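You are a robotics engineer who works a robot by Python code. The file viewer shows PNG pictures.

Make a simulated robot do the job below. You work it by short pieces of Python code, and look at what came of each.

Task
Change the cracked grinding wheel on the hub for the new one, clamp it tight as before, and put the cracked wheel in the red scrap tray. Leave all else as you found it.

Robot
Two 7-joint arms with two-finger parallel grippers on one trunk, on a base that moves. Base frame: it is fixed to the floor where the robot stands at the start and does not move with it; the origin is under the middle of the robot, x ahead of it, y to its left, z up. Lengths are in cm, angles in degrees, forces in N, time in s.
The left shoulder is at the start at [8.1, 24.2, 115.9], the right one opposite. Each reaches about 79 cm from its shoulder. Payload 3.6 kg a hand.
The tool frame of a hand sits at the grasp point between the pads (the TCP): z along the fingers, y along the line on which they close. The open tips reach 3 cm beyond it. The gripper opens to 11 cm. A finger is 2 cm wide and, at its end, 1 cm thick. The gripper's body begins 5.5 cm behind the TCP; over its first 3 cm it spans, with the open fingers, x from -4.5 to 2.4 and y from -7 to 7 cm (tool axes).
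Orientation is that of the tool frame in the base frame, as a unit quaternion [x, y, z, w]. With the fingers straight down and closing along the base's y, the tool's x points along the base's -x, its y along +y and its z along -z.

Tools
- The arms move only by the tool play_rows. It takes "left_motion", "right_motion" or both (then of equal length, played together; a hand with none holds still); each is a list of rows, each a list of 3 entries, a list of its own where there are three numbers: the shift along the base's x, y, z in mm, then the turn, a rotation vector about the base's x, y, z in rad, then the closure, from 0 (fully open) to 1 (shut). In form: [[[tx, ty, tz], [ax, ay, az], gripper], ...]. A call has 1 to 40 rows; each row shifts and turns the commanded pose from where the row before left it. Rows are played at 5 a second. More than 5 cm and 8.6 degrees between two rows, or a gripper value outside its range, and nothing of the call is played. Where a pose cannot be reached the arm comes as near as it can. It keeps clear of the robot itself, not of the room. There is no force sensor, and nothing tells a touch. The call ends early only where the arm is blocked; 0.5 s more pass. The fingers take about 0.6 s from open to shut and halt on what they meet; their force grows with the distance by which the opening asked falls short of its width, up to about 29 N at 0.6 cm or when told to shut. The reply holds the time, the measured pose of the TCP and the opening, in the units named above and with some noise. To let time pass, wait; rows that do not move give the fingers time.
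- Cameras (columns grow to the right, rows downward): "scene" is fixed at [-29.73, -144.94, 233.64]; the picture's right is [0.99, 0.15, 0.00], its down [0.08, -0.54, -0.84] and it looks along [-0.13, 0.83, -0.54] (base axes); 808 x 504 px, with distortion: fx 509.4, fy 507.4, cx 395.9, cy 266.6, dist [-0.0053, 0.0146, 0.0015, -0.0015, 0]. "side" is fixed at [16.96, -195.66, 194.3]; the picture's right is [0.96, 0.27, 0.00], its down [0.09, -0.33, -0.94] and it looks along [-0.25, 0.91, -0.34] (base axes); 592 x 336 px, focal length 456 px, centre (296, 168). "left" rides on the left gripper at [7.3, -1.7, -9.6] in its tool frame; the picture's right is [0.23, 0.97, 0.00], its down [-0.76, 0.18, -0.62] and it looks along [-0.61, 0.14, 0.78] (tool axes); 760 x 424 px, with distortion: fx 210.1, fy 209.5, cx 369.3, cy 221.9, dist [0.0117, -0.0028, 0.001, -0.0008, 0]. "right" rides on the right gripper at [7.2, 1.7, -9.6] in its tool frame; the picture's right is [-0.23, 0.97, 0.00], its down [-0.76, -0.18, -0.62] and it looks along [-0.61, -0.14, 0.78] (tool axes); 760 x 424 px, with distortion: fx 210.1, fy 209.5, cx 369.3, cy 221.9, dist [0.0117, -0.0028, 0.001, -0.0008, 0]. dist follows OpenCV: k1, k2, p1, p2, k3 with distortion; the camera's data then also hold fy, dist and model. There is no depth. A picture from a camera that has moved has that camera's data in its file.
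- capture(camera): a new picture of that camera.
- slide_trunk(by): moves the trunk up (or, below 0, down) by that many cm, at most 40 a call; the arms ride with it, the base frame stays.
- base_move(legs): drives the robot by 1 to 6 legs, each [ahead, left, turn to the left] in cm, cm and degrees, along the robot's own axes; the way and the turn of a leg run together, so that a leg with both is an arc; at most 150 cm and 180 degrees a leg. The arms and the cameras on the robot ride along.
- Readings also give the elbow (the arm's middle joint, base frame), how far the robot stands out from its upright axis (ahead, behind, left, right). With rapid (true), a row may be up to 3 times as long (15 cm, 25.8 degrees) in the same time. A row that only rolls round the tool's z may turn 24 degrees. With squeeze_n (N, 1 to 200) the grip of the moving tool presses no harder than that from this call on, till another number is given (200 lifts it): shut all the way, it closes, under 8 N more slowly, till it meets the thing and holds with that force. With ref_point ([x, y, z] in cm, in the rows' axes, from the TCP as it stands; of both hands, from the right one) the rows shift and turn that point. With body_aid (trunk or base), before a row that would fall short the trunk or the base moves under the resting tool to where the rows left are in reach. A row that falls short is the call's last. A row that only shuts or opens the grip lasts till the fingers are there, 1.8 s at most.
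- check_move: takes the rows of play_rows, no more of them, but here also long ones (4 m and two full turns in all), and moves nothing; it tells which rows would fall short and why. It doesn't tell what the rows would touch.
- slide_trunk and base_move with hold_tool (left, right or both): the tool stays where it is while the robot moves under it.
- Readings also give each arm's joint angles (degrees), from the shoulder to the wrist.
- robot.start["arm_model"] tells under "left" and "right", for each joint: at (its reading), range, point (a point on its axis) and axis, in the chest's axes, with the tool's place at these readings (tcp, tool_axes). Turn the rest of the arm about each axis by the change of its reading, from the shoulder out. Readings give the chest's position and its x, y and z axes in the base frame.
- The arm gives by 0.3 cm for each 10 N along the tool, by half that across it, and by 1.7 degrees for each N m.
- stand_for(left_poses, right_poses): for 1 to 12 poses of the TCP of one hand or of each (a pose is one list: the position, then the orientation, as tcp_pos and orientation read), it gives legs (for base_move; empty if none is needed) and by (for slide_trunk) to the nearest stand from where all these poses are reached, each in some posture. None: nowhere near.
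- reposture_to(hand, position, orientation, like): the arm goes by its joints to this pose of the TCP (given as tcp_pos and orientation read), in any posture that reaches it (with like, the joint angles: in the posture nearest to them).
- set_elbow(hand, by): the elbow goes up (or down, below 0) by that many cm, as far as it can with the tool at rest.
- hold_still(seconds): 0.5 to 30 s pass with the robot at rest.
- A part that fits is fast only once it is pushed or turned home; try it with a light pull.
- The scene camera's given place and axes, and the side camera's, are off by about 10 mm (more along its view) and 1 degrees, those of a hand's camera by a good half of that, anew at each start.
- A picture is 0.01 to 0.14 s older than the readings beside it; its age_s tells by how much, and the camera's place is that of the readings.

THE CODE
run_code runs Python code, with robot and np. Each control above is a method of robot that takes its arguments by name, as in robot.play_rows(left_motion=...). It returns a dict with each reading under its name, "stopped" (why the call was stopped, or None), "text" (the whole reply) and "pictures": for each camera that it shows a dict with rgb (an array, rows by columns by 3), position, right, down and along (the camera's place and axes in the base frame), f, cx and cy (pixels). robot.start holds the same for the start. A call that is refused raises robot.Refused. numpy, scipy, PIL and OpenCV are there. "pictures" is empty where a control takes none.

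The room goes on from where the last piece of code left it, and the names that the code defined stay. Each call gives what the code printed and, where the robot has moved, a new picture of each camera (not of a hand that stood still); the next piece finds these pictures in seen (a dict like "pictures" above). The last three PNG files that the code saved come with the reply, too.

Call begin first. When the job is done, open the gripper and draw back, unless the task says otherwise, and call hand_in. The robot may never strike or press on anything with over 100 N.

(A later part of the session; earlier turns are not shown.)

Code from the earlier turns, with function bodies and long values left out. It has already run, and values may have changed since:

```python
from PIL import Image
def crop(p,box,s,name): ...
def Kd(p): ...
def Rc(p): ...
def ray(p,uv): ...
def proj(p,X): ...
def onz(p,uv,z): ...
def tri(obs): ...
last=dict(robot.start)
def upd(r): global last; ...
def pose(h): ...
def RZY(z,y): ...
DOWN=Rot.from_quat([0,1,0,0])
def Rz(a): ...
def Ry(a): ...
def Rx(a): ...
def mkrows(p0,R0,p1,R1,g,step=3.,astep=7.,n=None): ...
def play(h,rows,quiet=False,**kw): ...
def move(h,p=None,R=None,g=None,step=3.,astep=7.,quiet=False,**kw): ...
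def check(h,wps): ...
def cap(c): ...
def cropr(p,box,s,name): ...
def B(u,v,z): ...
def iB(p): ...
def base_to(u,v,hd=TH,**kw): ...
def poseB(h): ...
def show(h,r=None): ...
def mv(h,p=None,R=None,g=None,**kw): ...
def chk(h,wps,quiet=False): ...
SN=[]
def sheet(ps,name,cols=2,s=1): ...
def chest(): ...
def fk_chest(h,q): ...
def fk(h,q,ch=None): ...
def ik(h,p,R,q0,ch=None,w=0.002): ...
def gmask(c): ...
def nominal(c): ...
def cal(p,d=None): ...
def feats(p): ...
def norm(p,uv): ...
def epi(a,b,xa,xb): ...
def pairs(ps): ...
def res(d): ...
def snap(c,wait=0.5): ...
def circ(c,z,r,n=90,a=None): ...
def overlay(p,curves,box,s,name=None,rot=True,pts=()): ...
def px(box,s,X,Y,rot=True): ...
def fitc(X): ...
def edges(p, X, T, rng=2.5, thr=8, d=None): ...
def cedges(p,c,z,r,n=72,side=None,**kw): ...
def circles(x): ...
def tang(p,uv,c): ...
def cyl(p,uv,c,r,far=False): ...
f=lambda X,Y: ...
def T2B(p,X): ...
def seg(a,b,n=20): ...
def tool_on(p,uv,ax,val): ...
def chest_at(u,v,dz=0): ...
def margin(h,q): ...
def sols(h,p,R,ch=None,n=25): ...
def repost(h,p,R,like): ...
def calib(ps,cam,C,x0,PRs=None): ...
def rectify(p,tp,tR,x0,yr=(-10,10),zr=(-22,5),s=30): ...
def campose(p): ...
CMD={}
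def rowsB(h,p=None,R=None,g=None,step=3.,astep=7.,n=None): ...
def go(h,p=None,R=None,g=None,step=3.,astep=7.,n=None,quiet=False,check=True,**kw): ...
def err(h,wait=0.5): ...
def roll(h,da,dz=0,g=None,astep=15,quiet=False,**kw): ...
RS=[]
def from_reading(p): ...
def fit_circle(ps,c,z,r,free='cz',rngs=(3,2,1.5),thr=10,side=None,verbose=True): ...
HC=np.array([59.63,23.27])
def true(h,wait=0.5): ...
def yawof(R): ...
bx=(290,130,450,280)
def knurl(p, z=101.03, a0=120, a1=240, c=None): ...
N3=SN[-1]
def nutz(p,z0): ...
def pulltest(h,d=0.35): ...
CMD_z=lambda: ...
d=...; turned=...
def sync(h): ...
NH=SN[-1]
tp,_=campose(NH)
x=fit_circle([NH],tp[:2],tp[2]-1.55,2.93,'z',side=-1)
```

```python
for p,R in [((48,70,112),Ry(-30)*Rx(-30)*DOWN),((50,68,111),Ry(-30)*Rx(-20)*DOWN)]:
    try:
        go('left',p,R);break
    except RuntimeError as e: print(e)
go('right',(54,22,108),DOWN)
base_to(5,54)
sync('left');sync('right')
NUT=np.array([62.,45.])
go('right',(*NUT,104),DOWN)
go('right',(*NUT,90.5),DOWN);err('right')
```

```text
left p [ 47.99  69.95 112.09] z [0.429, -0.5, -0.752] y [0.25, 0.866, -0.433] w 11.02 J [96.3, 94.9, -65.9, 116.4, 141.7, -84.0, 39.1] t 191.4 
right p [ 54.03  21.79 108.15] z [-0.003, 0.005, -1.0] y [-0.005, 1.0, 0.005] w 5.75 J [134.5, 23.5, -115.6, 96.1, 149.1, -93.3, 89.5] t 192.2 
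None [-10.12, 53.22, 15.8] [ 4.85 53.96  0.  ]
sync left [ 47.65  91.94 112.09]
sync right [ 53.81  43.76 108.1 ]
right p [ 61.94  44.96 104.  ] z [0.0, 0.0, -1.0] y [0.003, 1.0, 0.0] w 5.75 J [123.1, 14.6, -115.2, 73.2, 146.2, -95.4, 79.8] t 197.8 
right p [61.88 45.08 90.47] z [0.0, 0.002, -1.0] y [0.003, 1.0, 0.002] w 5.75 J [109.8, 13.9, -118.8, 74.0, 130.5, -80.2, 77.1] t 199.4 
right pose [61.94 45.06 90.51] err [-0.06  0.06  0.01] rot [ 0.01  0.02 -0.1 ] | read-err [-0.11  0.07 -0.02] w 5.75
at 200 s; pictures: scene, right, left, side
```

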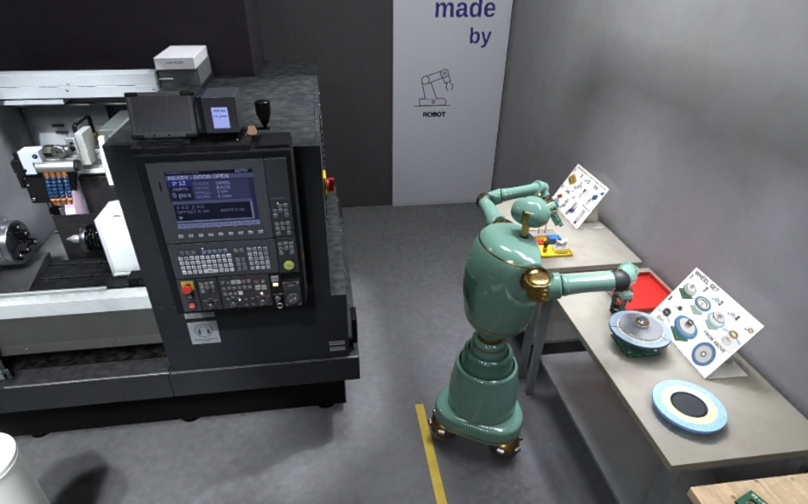

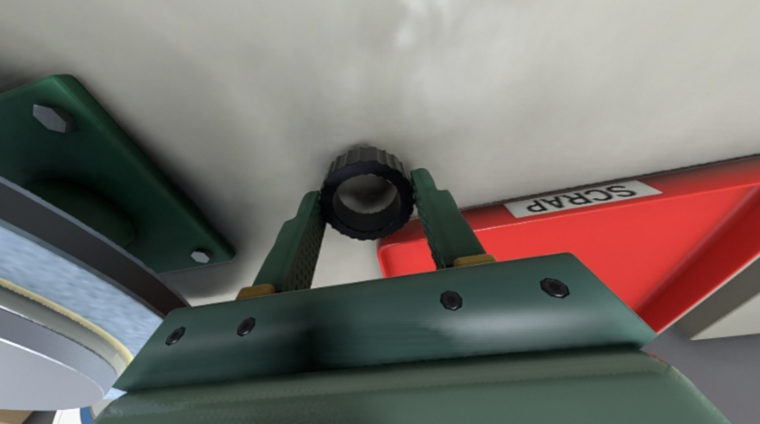

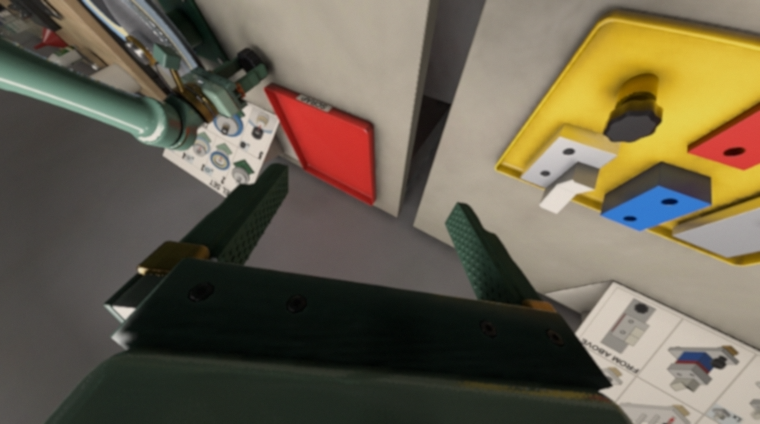

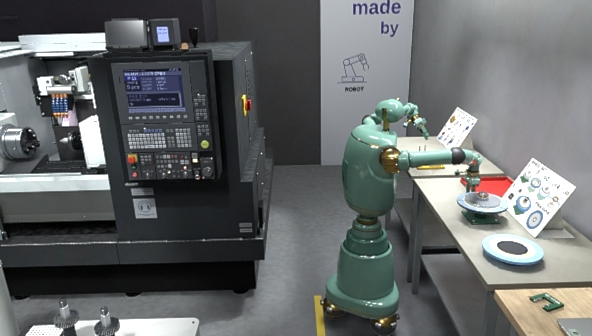

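```python
def descend(h,zmin,step=0.2,tol=0.12,verbose=True):
    p,R=CMD[h];upd(robot.hold_still(seconds=0.5));z0=poseB(h)[0][2];c0=p[2];log=[]
    while CMD[h][0][2]>zmin+1e-6:
        go(h,CMD[h][0]-[0,0,min(step,CMD[h][0][2]-zmin)],quiet=True,check=False)
        z=poseB(h)[0][2];lag=(z-z0)-(CMD[h][0][2]-c0);log.append((round(CMD[h][0][2],2),round(z,2)))
        if lag>tol:
            upd(robot.hold_still(seconds=0.5));z=poseB(h)[0][2];lag=(z-z0)-(CMD[h][0][2]-c0)
            if lag>tol: print('contact',[(float(a),float(b)) for a,b in log],'z',round(z,2));return True
    print('no contact',[(float(a),float(b)) for a,b in log]);return False
go('right',(*NUT,89.1),quiet=True)
descend('right',87.7);err('right')
```

```text
contact [(88.9, 88.88), (88.7, 88.7), (88.5, 88.69)] z 88.69
right pose [61.91 45.07 88.75] err [-0.09  0.07  0.25] rot [ 0.02 -0.1  -0.1 ] | read-err [-0.03 -0.01  0.19] w 5.75
at 204 s; pictures: scene, right, side
```

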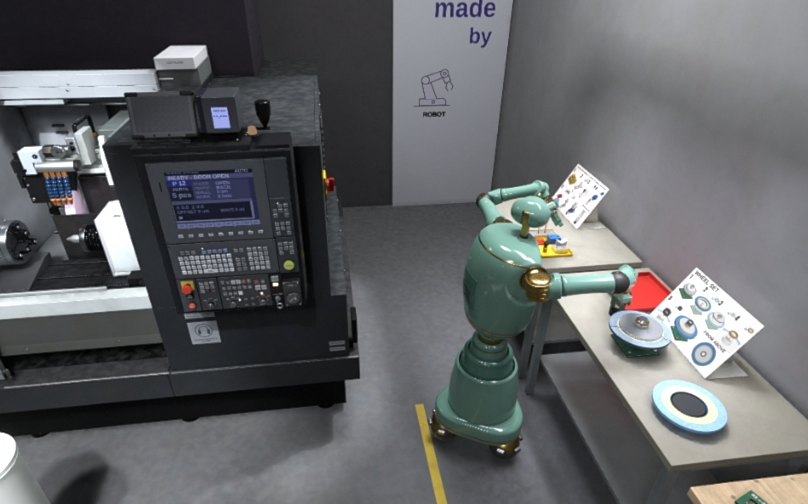

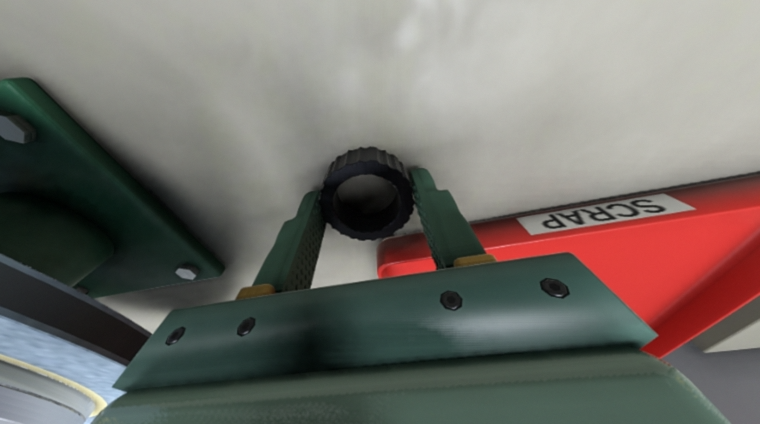

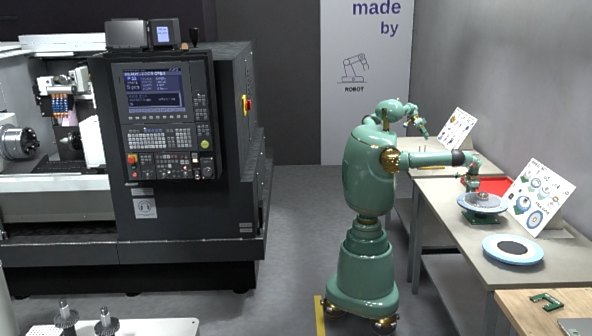

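```python
NUTP=true('right')[0];print(NUTP)
go('right',g=0.3,n=1,quiet=True);sync('right');NB=[SN[-1]]
go('right',(*NUT,95),DOWN,quiet=True);NB.append(snap('right'))
go('right',(*NUT,106),DOWN,quiet=True);NB.append(snap('right'))
RG=[]
for p,R in[((*HC,106),DOWN),((58,22,106),Ry(-35)*DOWN),((57,20,105),Rz(40)*Ry(-45)*DOWN),((*HC,105),Rz(80)*DOWN)]:
    go('right',p,R,quiet=True);RG.append(snap('right'))
cv=[circ(HC,99.9,1.75,36),circ(HC,98.95,2.67,36),circ(HC,97.87,2.67,36),circ(HC,96.05,2.9,36)]
def zoom(p,c,cv,half=55,s=5,rot=True):
    uv=proj(cal(p),c)[0].round().astype(int);return overlay(p,cv,(uv[0]-half,uv[1]-half,uv[0]+half,uv[1]+half),s,rot=rot)
ims=[zoom(p,(*HC,98.5),cv) for p in RG]
Image.fromarray(np.vstack([np.hstack(ims[:2]),np.hstack(ims[2:])])).save('a.png')
```

```text
[61.89 45.07 88.75]
sync right [61.97 45.08 88.52]
at 218 s; pictures: scene, right, side, a.png
```

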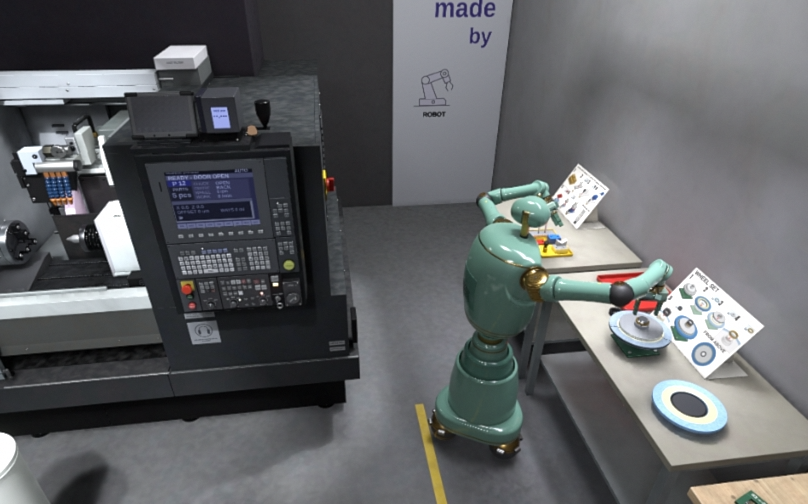

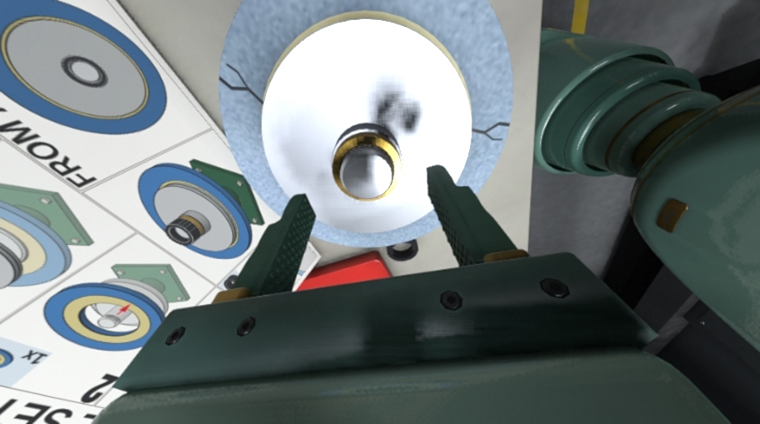

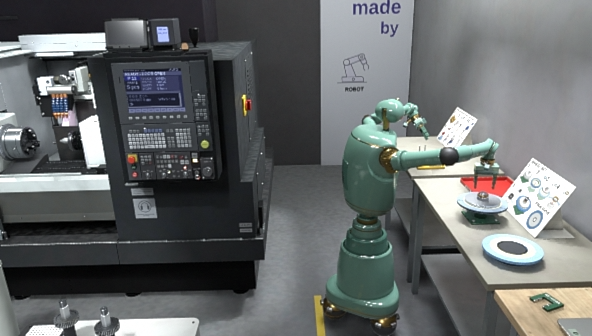

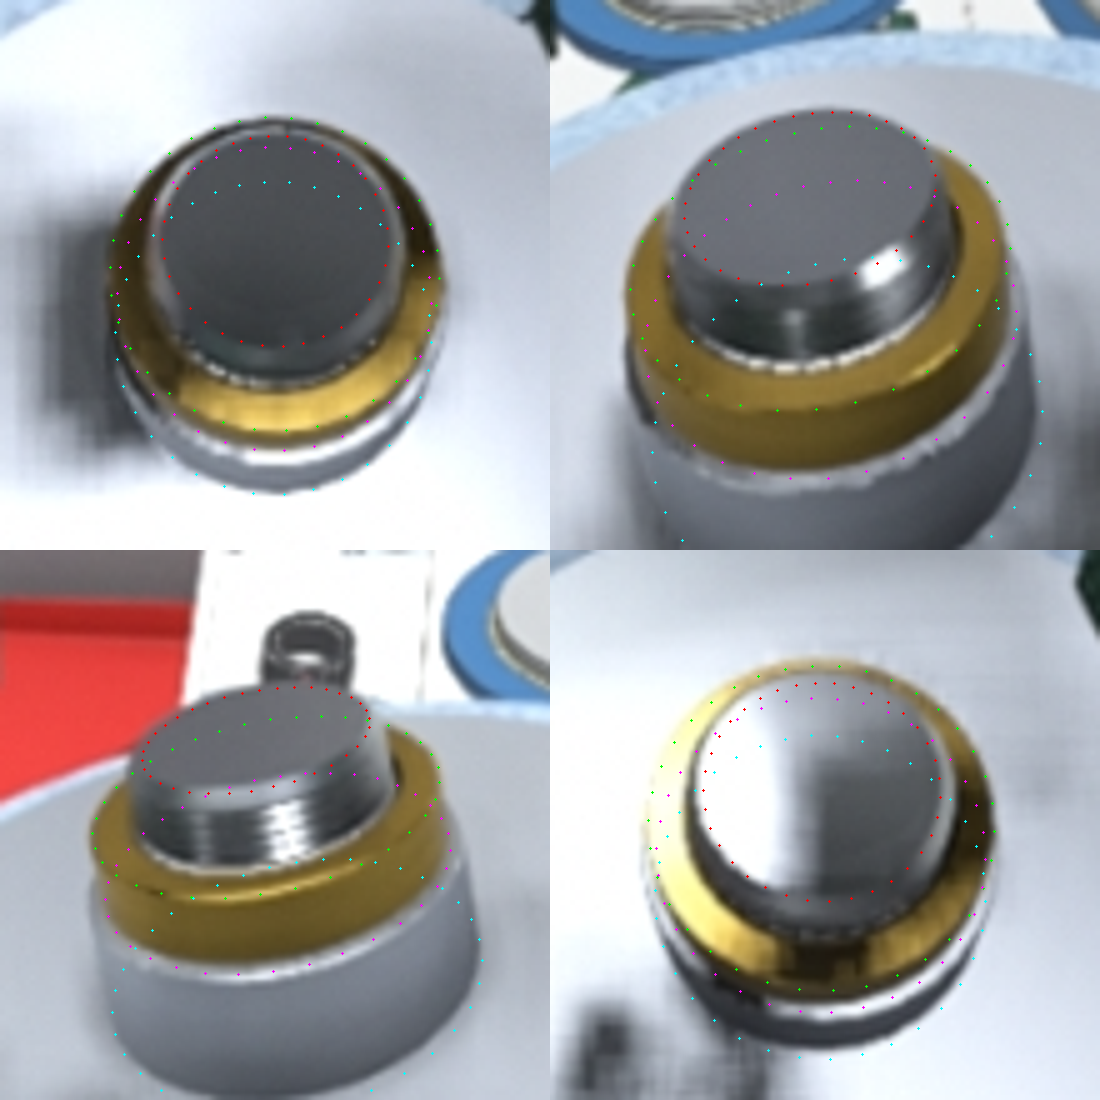

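```python
def settle(h,p,R,tol=0.05,n=2,wait=0.5):
    # go there, then correct what is left of the error (free air only)
    go(h,p,R,quiet=True,step=1.5)
    for i in range(n):
        q,Q=true(h,wait);e=q-np.array(p)
        if np.abs(e).max()<tol: break
        CMD[h]=(q,CMD[h][1]);go(h,p,R,quiet=True,check=False)
go('right',(*HC,104),DOWN,quiet=True)
settle('right',(*HC,101.3),DOWN);err('right')
go('right',g=1,n=1);err('right');RING0=SN[-1];RINGP0=true('right')[0]
if last['right_grip_width']<5.55:
    go('right',(*HC,105),step=0.5);err('right');RING1=SN[-1]
    Image.fromarray(np.hstack([overlay(p,[],bx,4,rot=False) for p in(RING0,RING1)])).save('a.png')
```

```text
right pose [ 59.65  23.25 101.27] err [ 0.02 -0.02 -0.03] rot [ 0.08  0.21 -0.06] | read-err [ 0.   -0.09 -0.06] w 7.65
right p [ 59.65  23.26 101.32] z [0.002, 0.002, -1.0] y [0.001, 1.0, 0.002] w 5.31 J [126.3, 45.9, -122.1, 88.2, 137.0, -94.1, 63.6] t 223.6 
right pose [ 59.65  23.21 101.34] err [ 0.02 -0.06  0.04] rot [ 0.03 -0.18  0.02] | read-err [ 0.02 -0.01  0.02] w 5.31
right p [ 59.63  23.34 104.93] z [0.004, -0.001, -1.0] y [0.001, 1.0, -0.001] w 5.31 J [130.2, 45.3, -121.6, 87.0, 141.7, -99.2, 65.0] t 226.5 
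right pose [ 59.59  23.25 104.89] err [-0.04 -0.02 -0.11] rot [ 0.   -0.19 -0.08] | read-err [ 0.01  0.07 -0.1 ] w 5.31
at 227 s; pictures: scene, right, side, a.png
```

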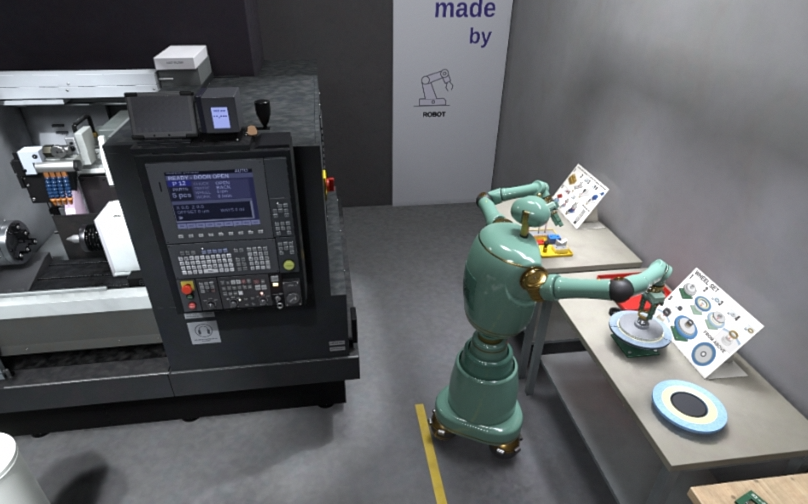

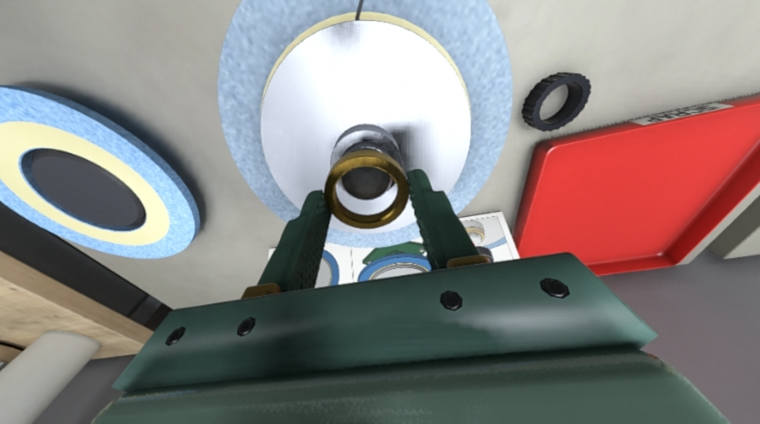

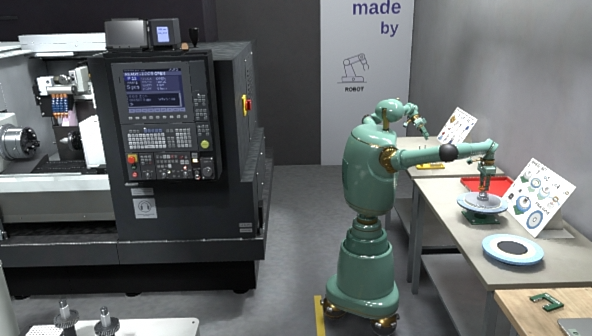

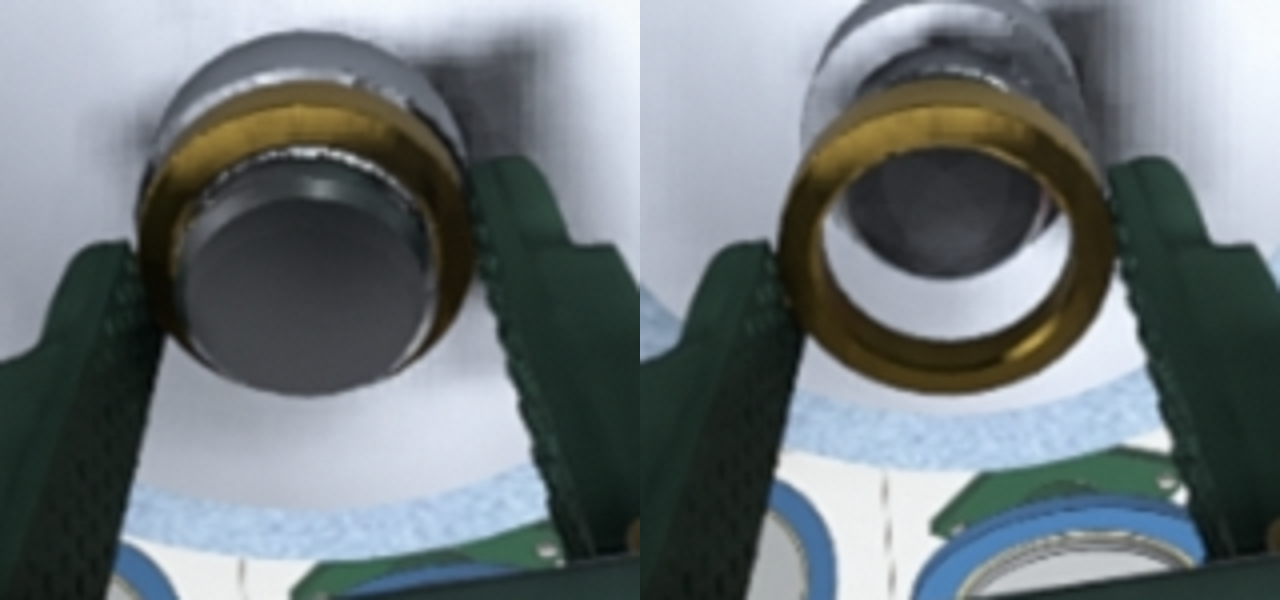

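```python
RING=np.array([61.5,56.])
go('right',(*RING,105),DOWN,quiet=True)
go('right',(*RING,90.5),DOWN,quiet=True)
go('right',(*RING,88.95),quiet=True)
c=descend('right',87.9);RINGP=true('right')[0];print(RINGP);RING2=SN[-1]
if c:
    go('right',g=0.3,n=1,quiet=True);sync('right');RB_=[SN[-1]]
    go('right',(*RING,95),DOWN,quiet=True);RB_.append(snap('right'))
    go('right',(*RING,106),DOWN,quiet=True);RB_.append(snap('right'))
    go('right',(*HC,106),DOWN,quiet=True);FL=[snap('right')]
    sheet(RB_+FL,'a.png')
```

```text
contact [(88.75, 88.77), (88.55, 88.6), (88.35, 88.44), (88.15, 88.44)] z 88.44
[61.6  56.11 88.42]
sync right [61.64 55.96 88.09]
at 245 s; pictures: scene, right, side, a.png
```

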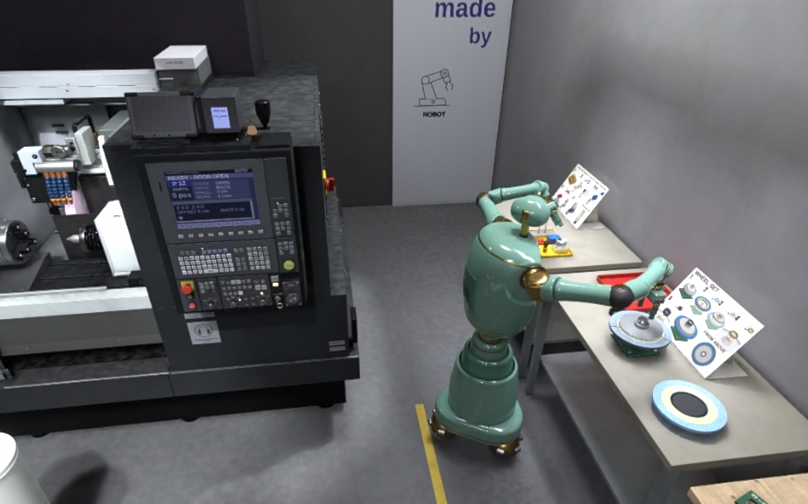

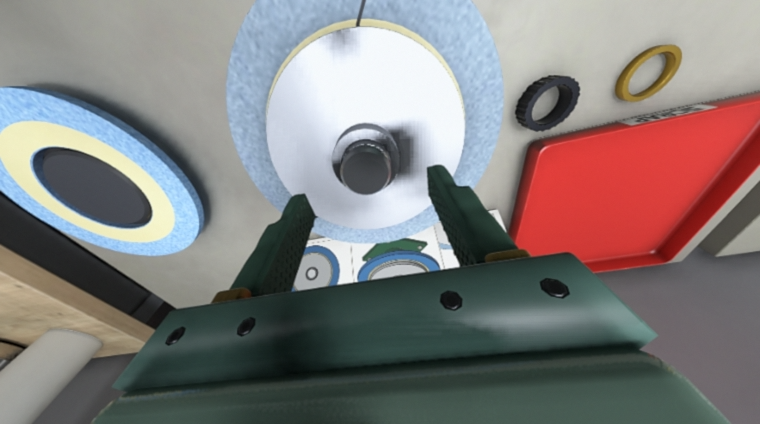

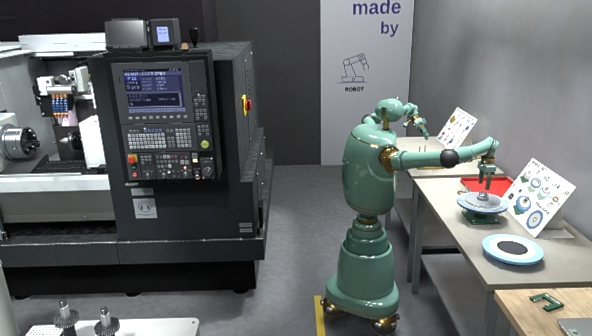

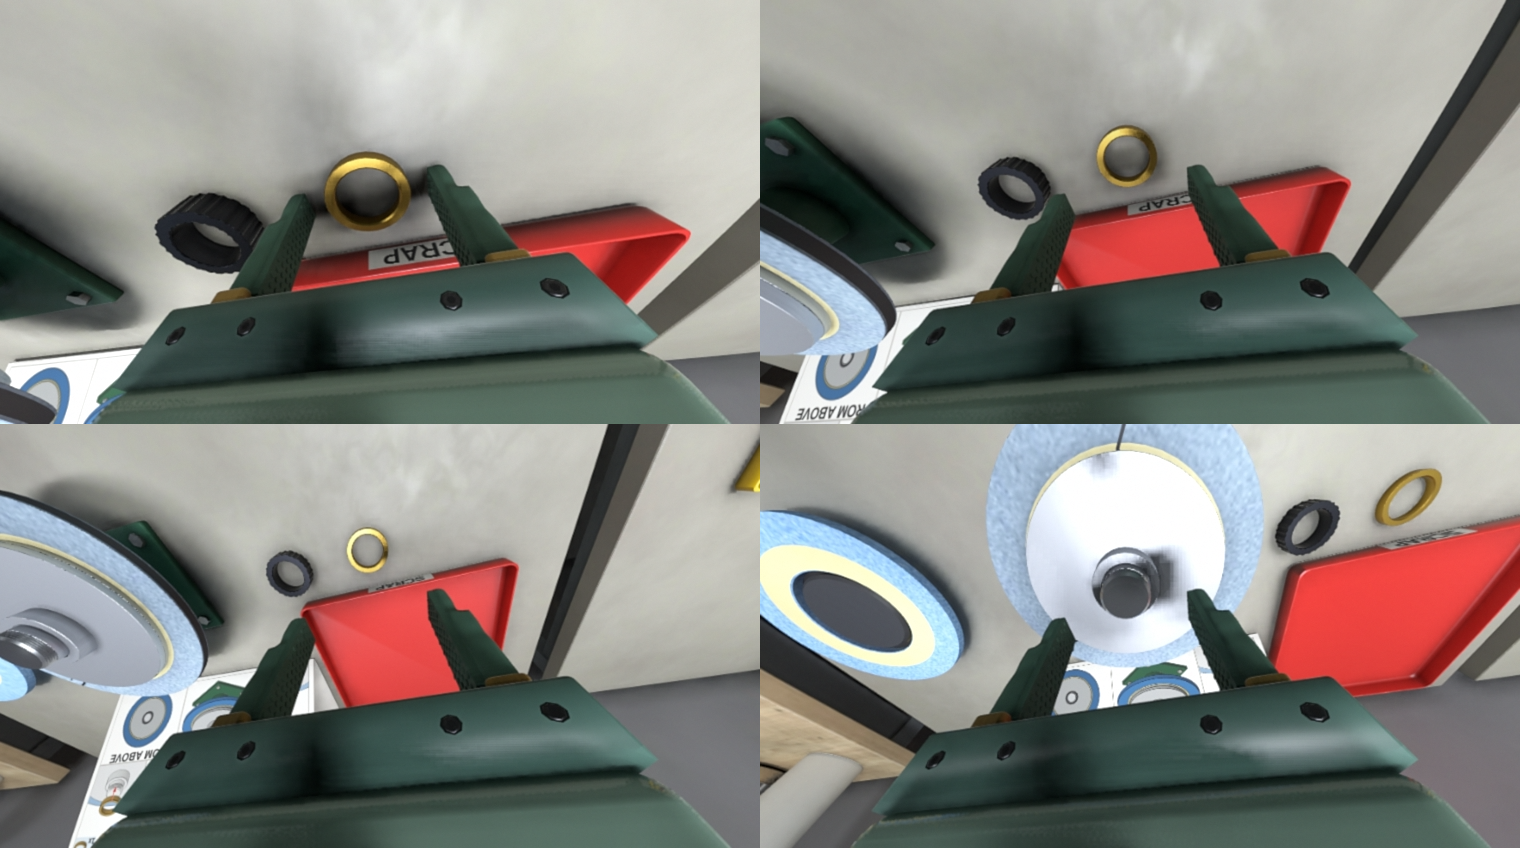

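```python
go('right',(*HC,102),DOWN,quiet=True)
settle('right',(*HC,99.4),DOWN);err('right')
go('right',g=1,n=1);err('right');FL0=SN[-1];FLP0=true('right')[0]
for dz in(0.4,0.8,1.5,3):
    go('right',(*HC,99.4+dz),step=0.3,quiet=True);e,a=err('right')
    if e[2]<-0.8: break
FL1=SN[-1]
Image.fromarray(np.hstack([overlay(p,[],(220,0,520,290),2.2,rot=False) for p in(FL0,FL1)])).save('a.png')
```

```text
right pose [59.76 23.31 99.37] err [ 0.13  0.04 -0.03] rot [ 0.27  0.3  -0.03] | read-err [ 0.08  0.04 -0.09] w 7.7
right p [59.68 23.29 99.49] z [-0.004, 0.001, -1.0] y [0.001, 1.0, 0.001] w 5.77 J [113.6, 48.9, -106.5, 88.3, 131.2, -102.0, 69.3] t 250.0 
right pose [59.73 23.29 99.48] err [0.1  0.02 0.08] rot [ 0.08  0.2  -0.03] | read-err [0.05 0.02 0.09] w 5.77
right pose [59.52 23.27 99.53] err [-0.11  0.   -0.27] rot [0.   0.51 0.  ] | read-err [-0.12 -0.   -0.21] w 5.77
right pose [59.58 23.24 99.88] err [-0.05 -0.03 -0.32] rot [ 0.1   0.44 -0.01] | read-err [-0.01 -0.07 -0.31] w 5.77
right pose [ 59.61  23.29 100.85] err [-0.02  0.02 -0.05] rot [ 0.01  0.32 -0.02] | read-err [ 0.01  0.07 -0.15] w 5.77
right pose [ 59.65  23.22 102.36] err [ 0.02 -0.05 -0.04] rot [-0.    0.33  0.06] | read-err [-0.   -0.04 -0.04] w 5.77
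at 257 s; pictures: scene, right, side, a.png
```

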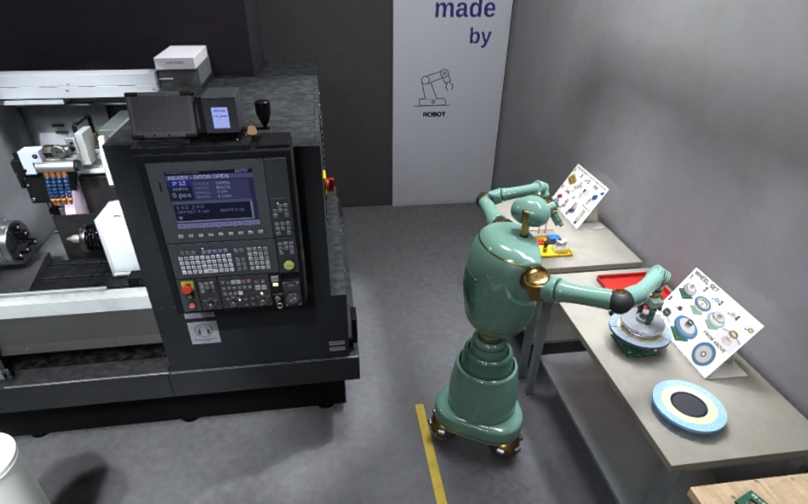

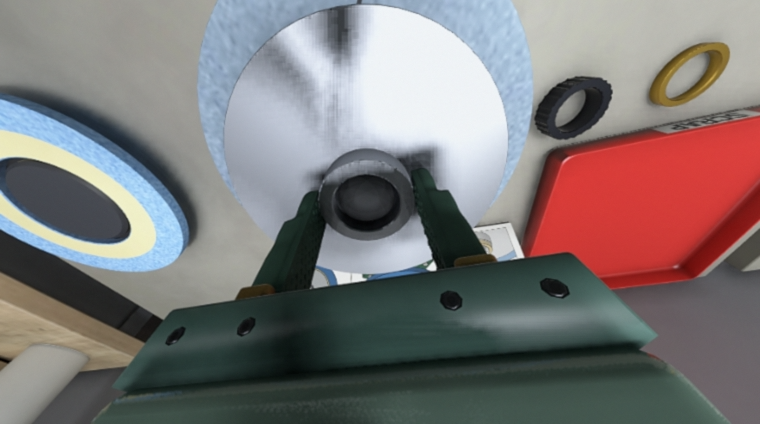

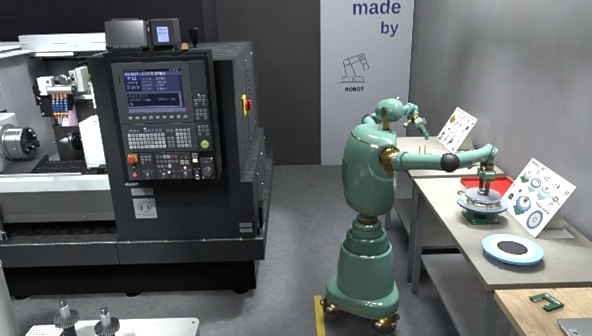

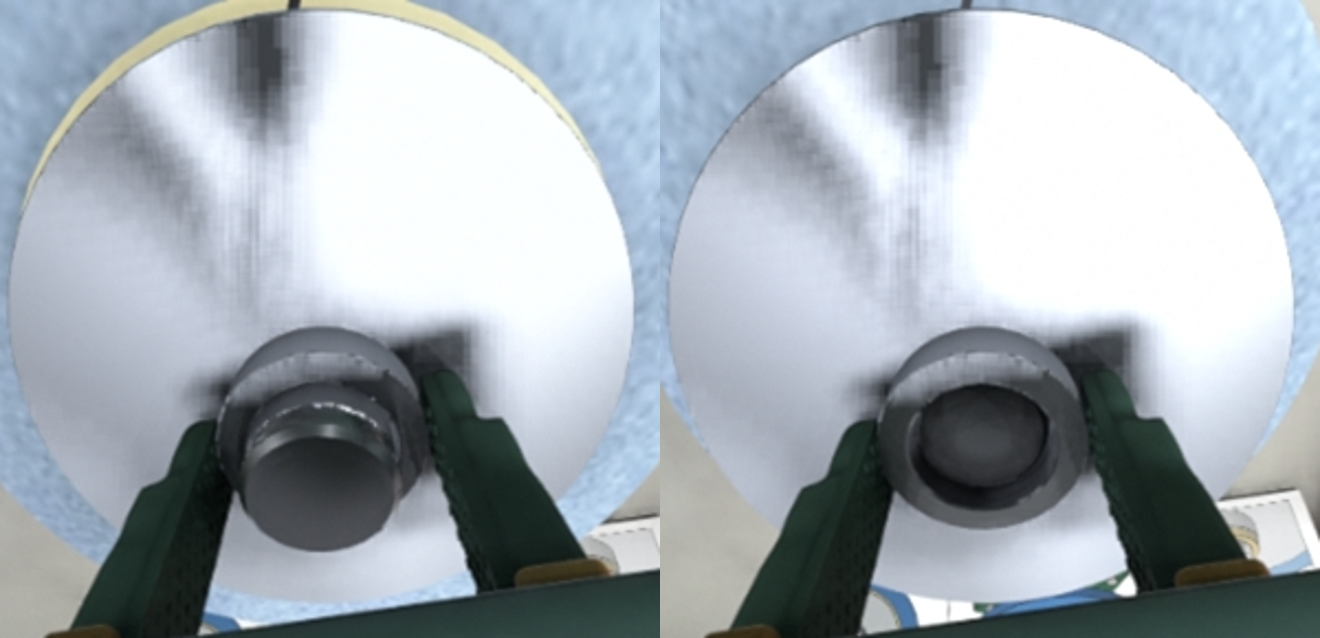

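```python
go('right',(*HC,107),step=0.5,quiet=True);err('right')
go('right',(54,38,107),step=1.5,quiet=True)
base_to(5,60)
sync('left');sync('right')
FLG=np.array([54.,71.])
go('right',(*FLG,99),DOWN,step=1.5,quiet=True)
go('right',(*FLG,92),DOWN,step=1.0);err('right');FL2=SN[-1]
```

```text
right pose [ 59.61  23.3  107.01] err [-0.02  0.03  0.01] rot [ 0.08  0.45 -0.02] | read-err [-0.11 -0.02 -0.07] w 5.77
None [-11.53, 59.11, 16.0] [ 5.1  60.01  0.  ]
sync left [ 47.71  97.99 112.13]
sync right [ 54.04  44.24 107.  ]
right p [53.88 70.89 92.14] z [-0.001, -0.004, -1.0] y [0.003, 1.0, -0.004] w 5.77 J [105.7, -12.1, -109.5, 64.0, 130.7, -88.5, 99.1] t 273.1 
right pose [53.89 70.95 92.11] err [-0.11 -0.05  0.11] rot [-0.18  0.01 -0.13] | read-err [-0.13 -0.08  0.13] w 5.77
at 274 s; pictures: scene, right, left, side
```

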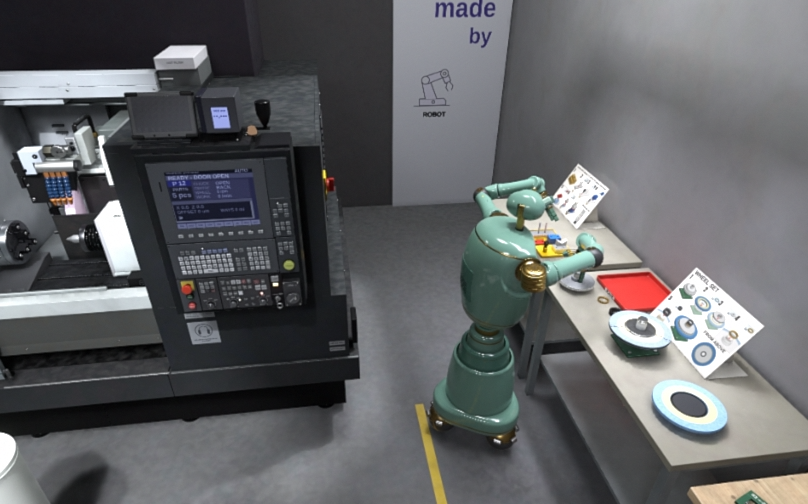

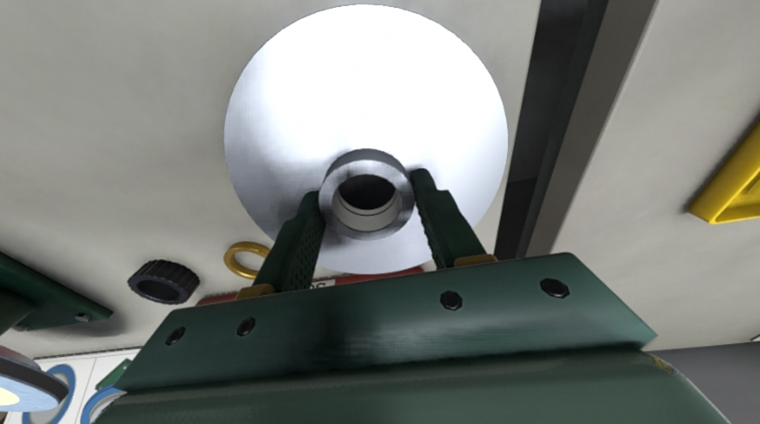

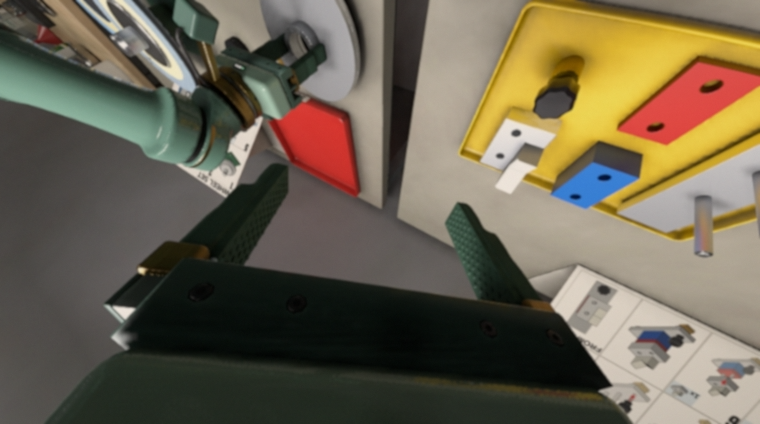

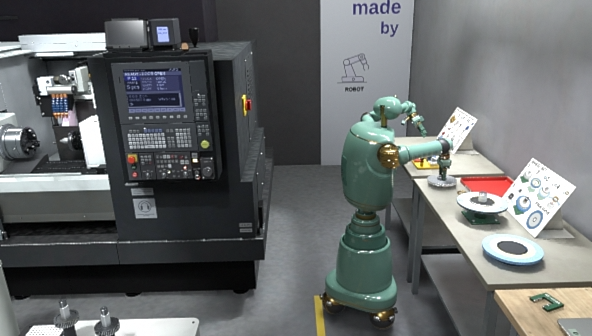

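```python
go('right',(*FLG,90.7),quiet=True,step=0.5)
c=descend('right',89.0,tol=0.2);FLP=true('right')[0];print(FLP);FL3=SN[-1]
if c:
    go('right',g=0.3,n=1,quiet=True);sync('right');FB=[SN[-1]]
    go('right',(*FLG,104),DOWN,quiet=True);FB.append(snap('right'))
    go('right',(56,45,108),DOWN,quiet=True);FB.append(snap('right'))
    go('right',(*HC,108),DOWN,quiet=True);FB.append(snap('right'))
    go('right',(55,24,107),Ry(-35)*DOWN,quiet=True);FB.append(snap('right'))
    sheet(FB,'a.png')
```

```text
contact [(90.5, 90.49), (90.3, 90.29), (90.1, 90.06), (89.9, 89.88), (89.7, 89.72), (89.5, 89.69), (89.3, 89.69), (89.1, 89.69)] z 89.69
[53.93 70.98 89.68]
sync right [54.02 70.86 89.45]
at 291 s; pictures: scene, right, side, a.png
```

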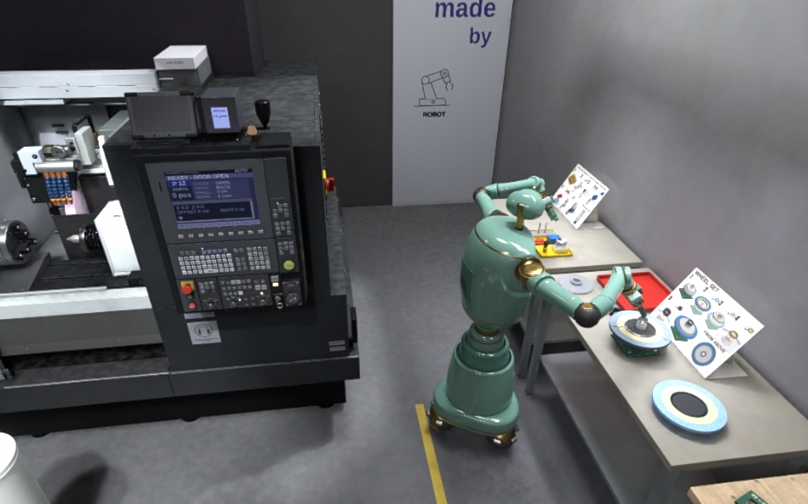

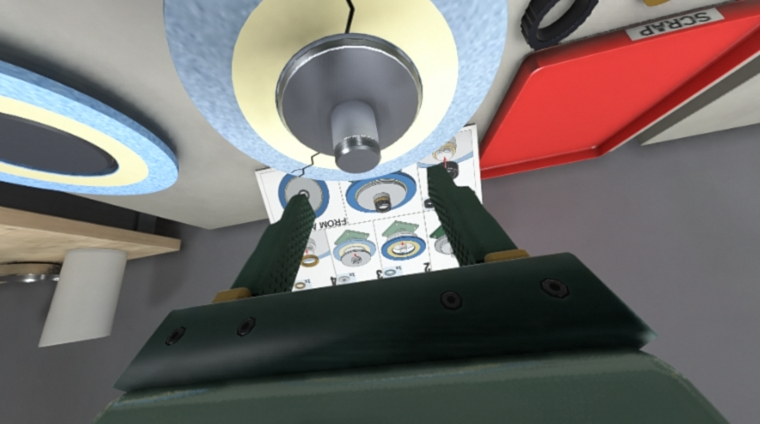

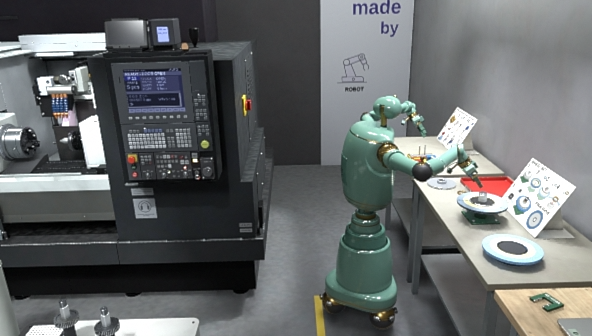

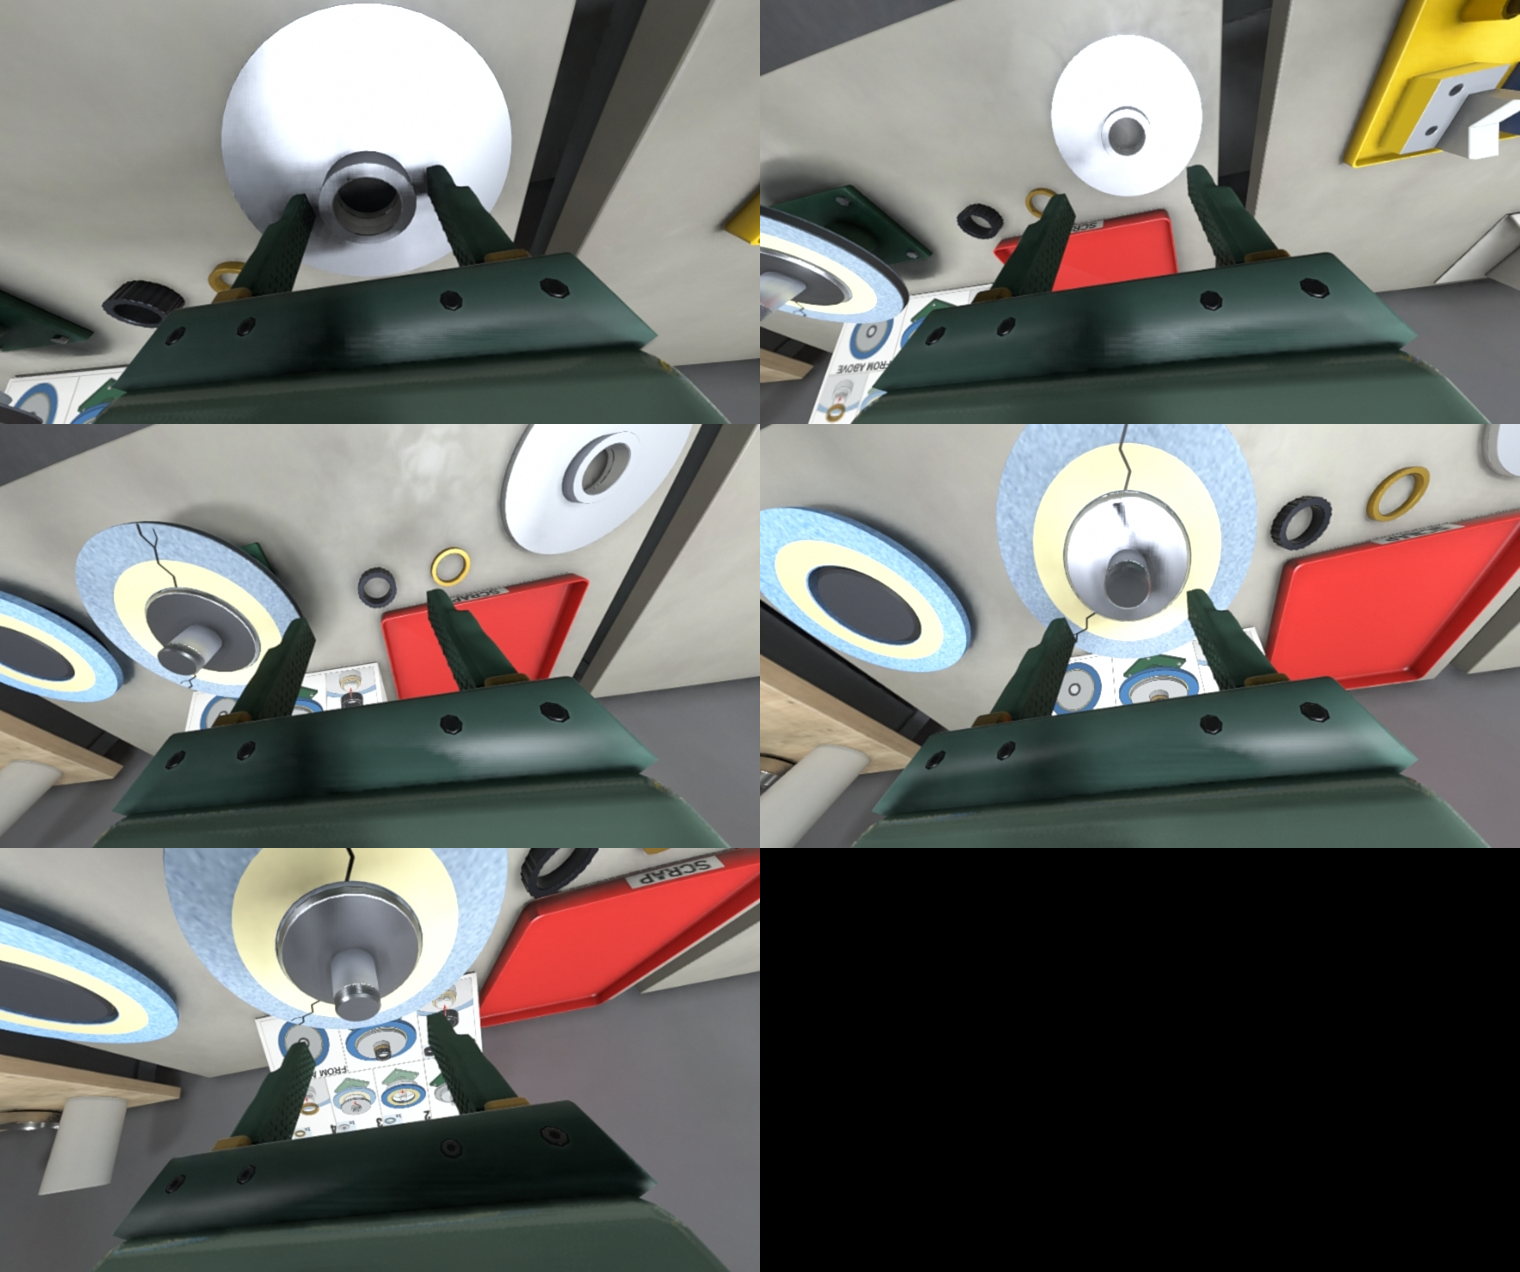

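```python
ZB=85.0
p=FB[-1]
overlay(p,[circ(HC,94.76,6.35,60),circ(HC,99.95,1.75,30)],(260,15,440,185),6,'a.png')
overlay(FB[2],[circ(HC,94.76,6.35,60)],(130,150,280,265),7,'b.png')
# tray corners (top, outer)
print('near right',tri([(cal(FB[2]),(381.5,191)),(cal(FB[3]),(526,142)),(cal(FB[4]),(523,56)),(cal(FB[1]),(235,246))]))
print('near left',tri([(cal(FB[2]),(589,154)),(cal(FB[1]),(408,212)),(cal(RB_[2]),(518,140))]))
for z in (87.2,87.6):
  print(z,'right wall',[onz(cal(FB[3]),q,z) for q in[(525,150),(508,230)]],'far',[onz(cal(FB[3]),q,z) for q in[(600,262),(660,255)]],'left',[onz(cal(FB[2]),q,z) for q in[(587,160),(550,250)]],'front',[onz(cal(FB[2]),q,z) for q in[(400,190),(570,154)]])
# bench front edge
for p in (SN[0],RS[0],RS[2],N3):
    X=np.c_[np.full(60,39.85),np.linspace(-30,80,60),np.full(60,ZB)];ok,e,n=edges(p,X,np.tile([0,1.,0],(60,1)),rng=6,thr=25)
    Y=np.array([onz(cal(p),q,ZB) for q in e[ok]]);print(p['i'],len(Y),np.median(Y[:,0]),Y[[0,-1],:2].ravel())
crop(FB[3],(490,70,760,290),4,'c.png')
```

```text
near right (array([67.02, 44.49, 86.11]), [0.37, 0.23, 0.66, 0.51])
near left (array([66.85, 74.56, 87.36]), [0.22, 0.56, 0.34])
87.2 right wall [array([67.93, 44.01, 87.2 ]), array([83.23, 44.21, 87.2 ])] far [array([96.95, 64.37, 87.2 ]), array([97.26, 75.27, 87.2 ])] left [array([68.13, 74.96, 87.2 ]), array([87.41, 75.21, 87.2 ])] front [array([66.87, 47.86, 87.2 ]), array([66.59, 72.26, 87.2 ])]
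87.6 right wall [array([67.72, 43.75, 87.6 ]), array([82.82, 43.95, 87.6 ])] far [array([96.36, 63.84, 87.6 ]), array([96.66, 74.59, 87.6 ])] left [array([67.88, 74.58, 87.6 ]), array([86.89, 74.83, 87.6 ])] front [array([66.63, 47.84, 87.6 ]), array([66.35, 71.92, 87.6 ])]
0 18 39.69220807878018 [ 39.74 -26.18  39.66   5.46]
26 20 39.737354987003236 [39.76 -9.54 39.7  25.86]
28 25 39.52297626071743 [39.59 26.07 39.42 70.76]
37 10 39.77203038495807 [39.79 18.5  39.78 35.29]
at 291 s; pictures: a.png, b.png, c.png
```

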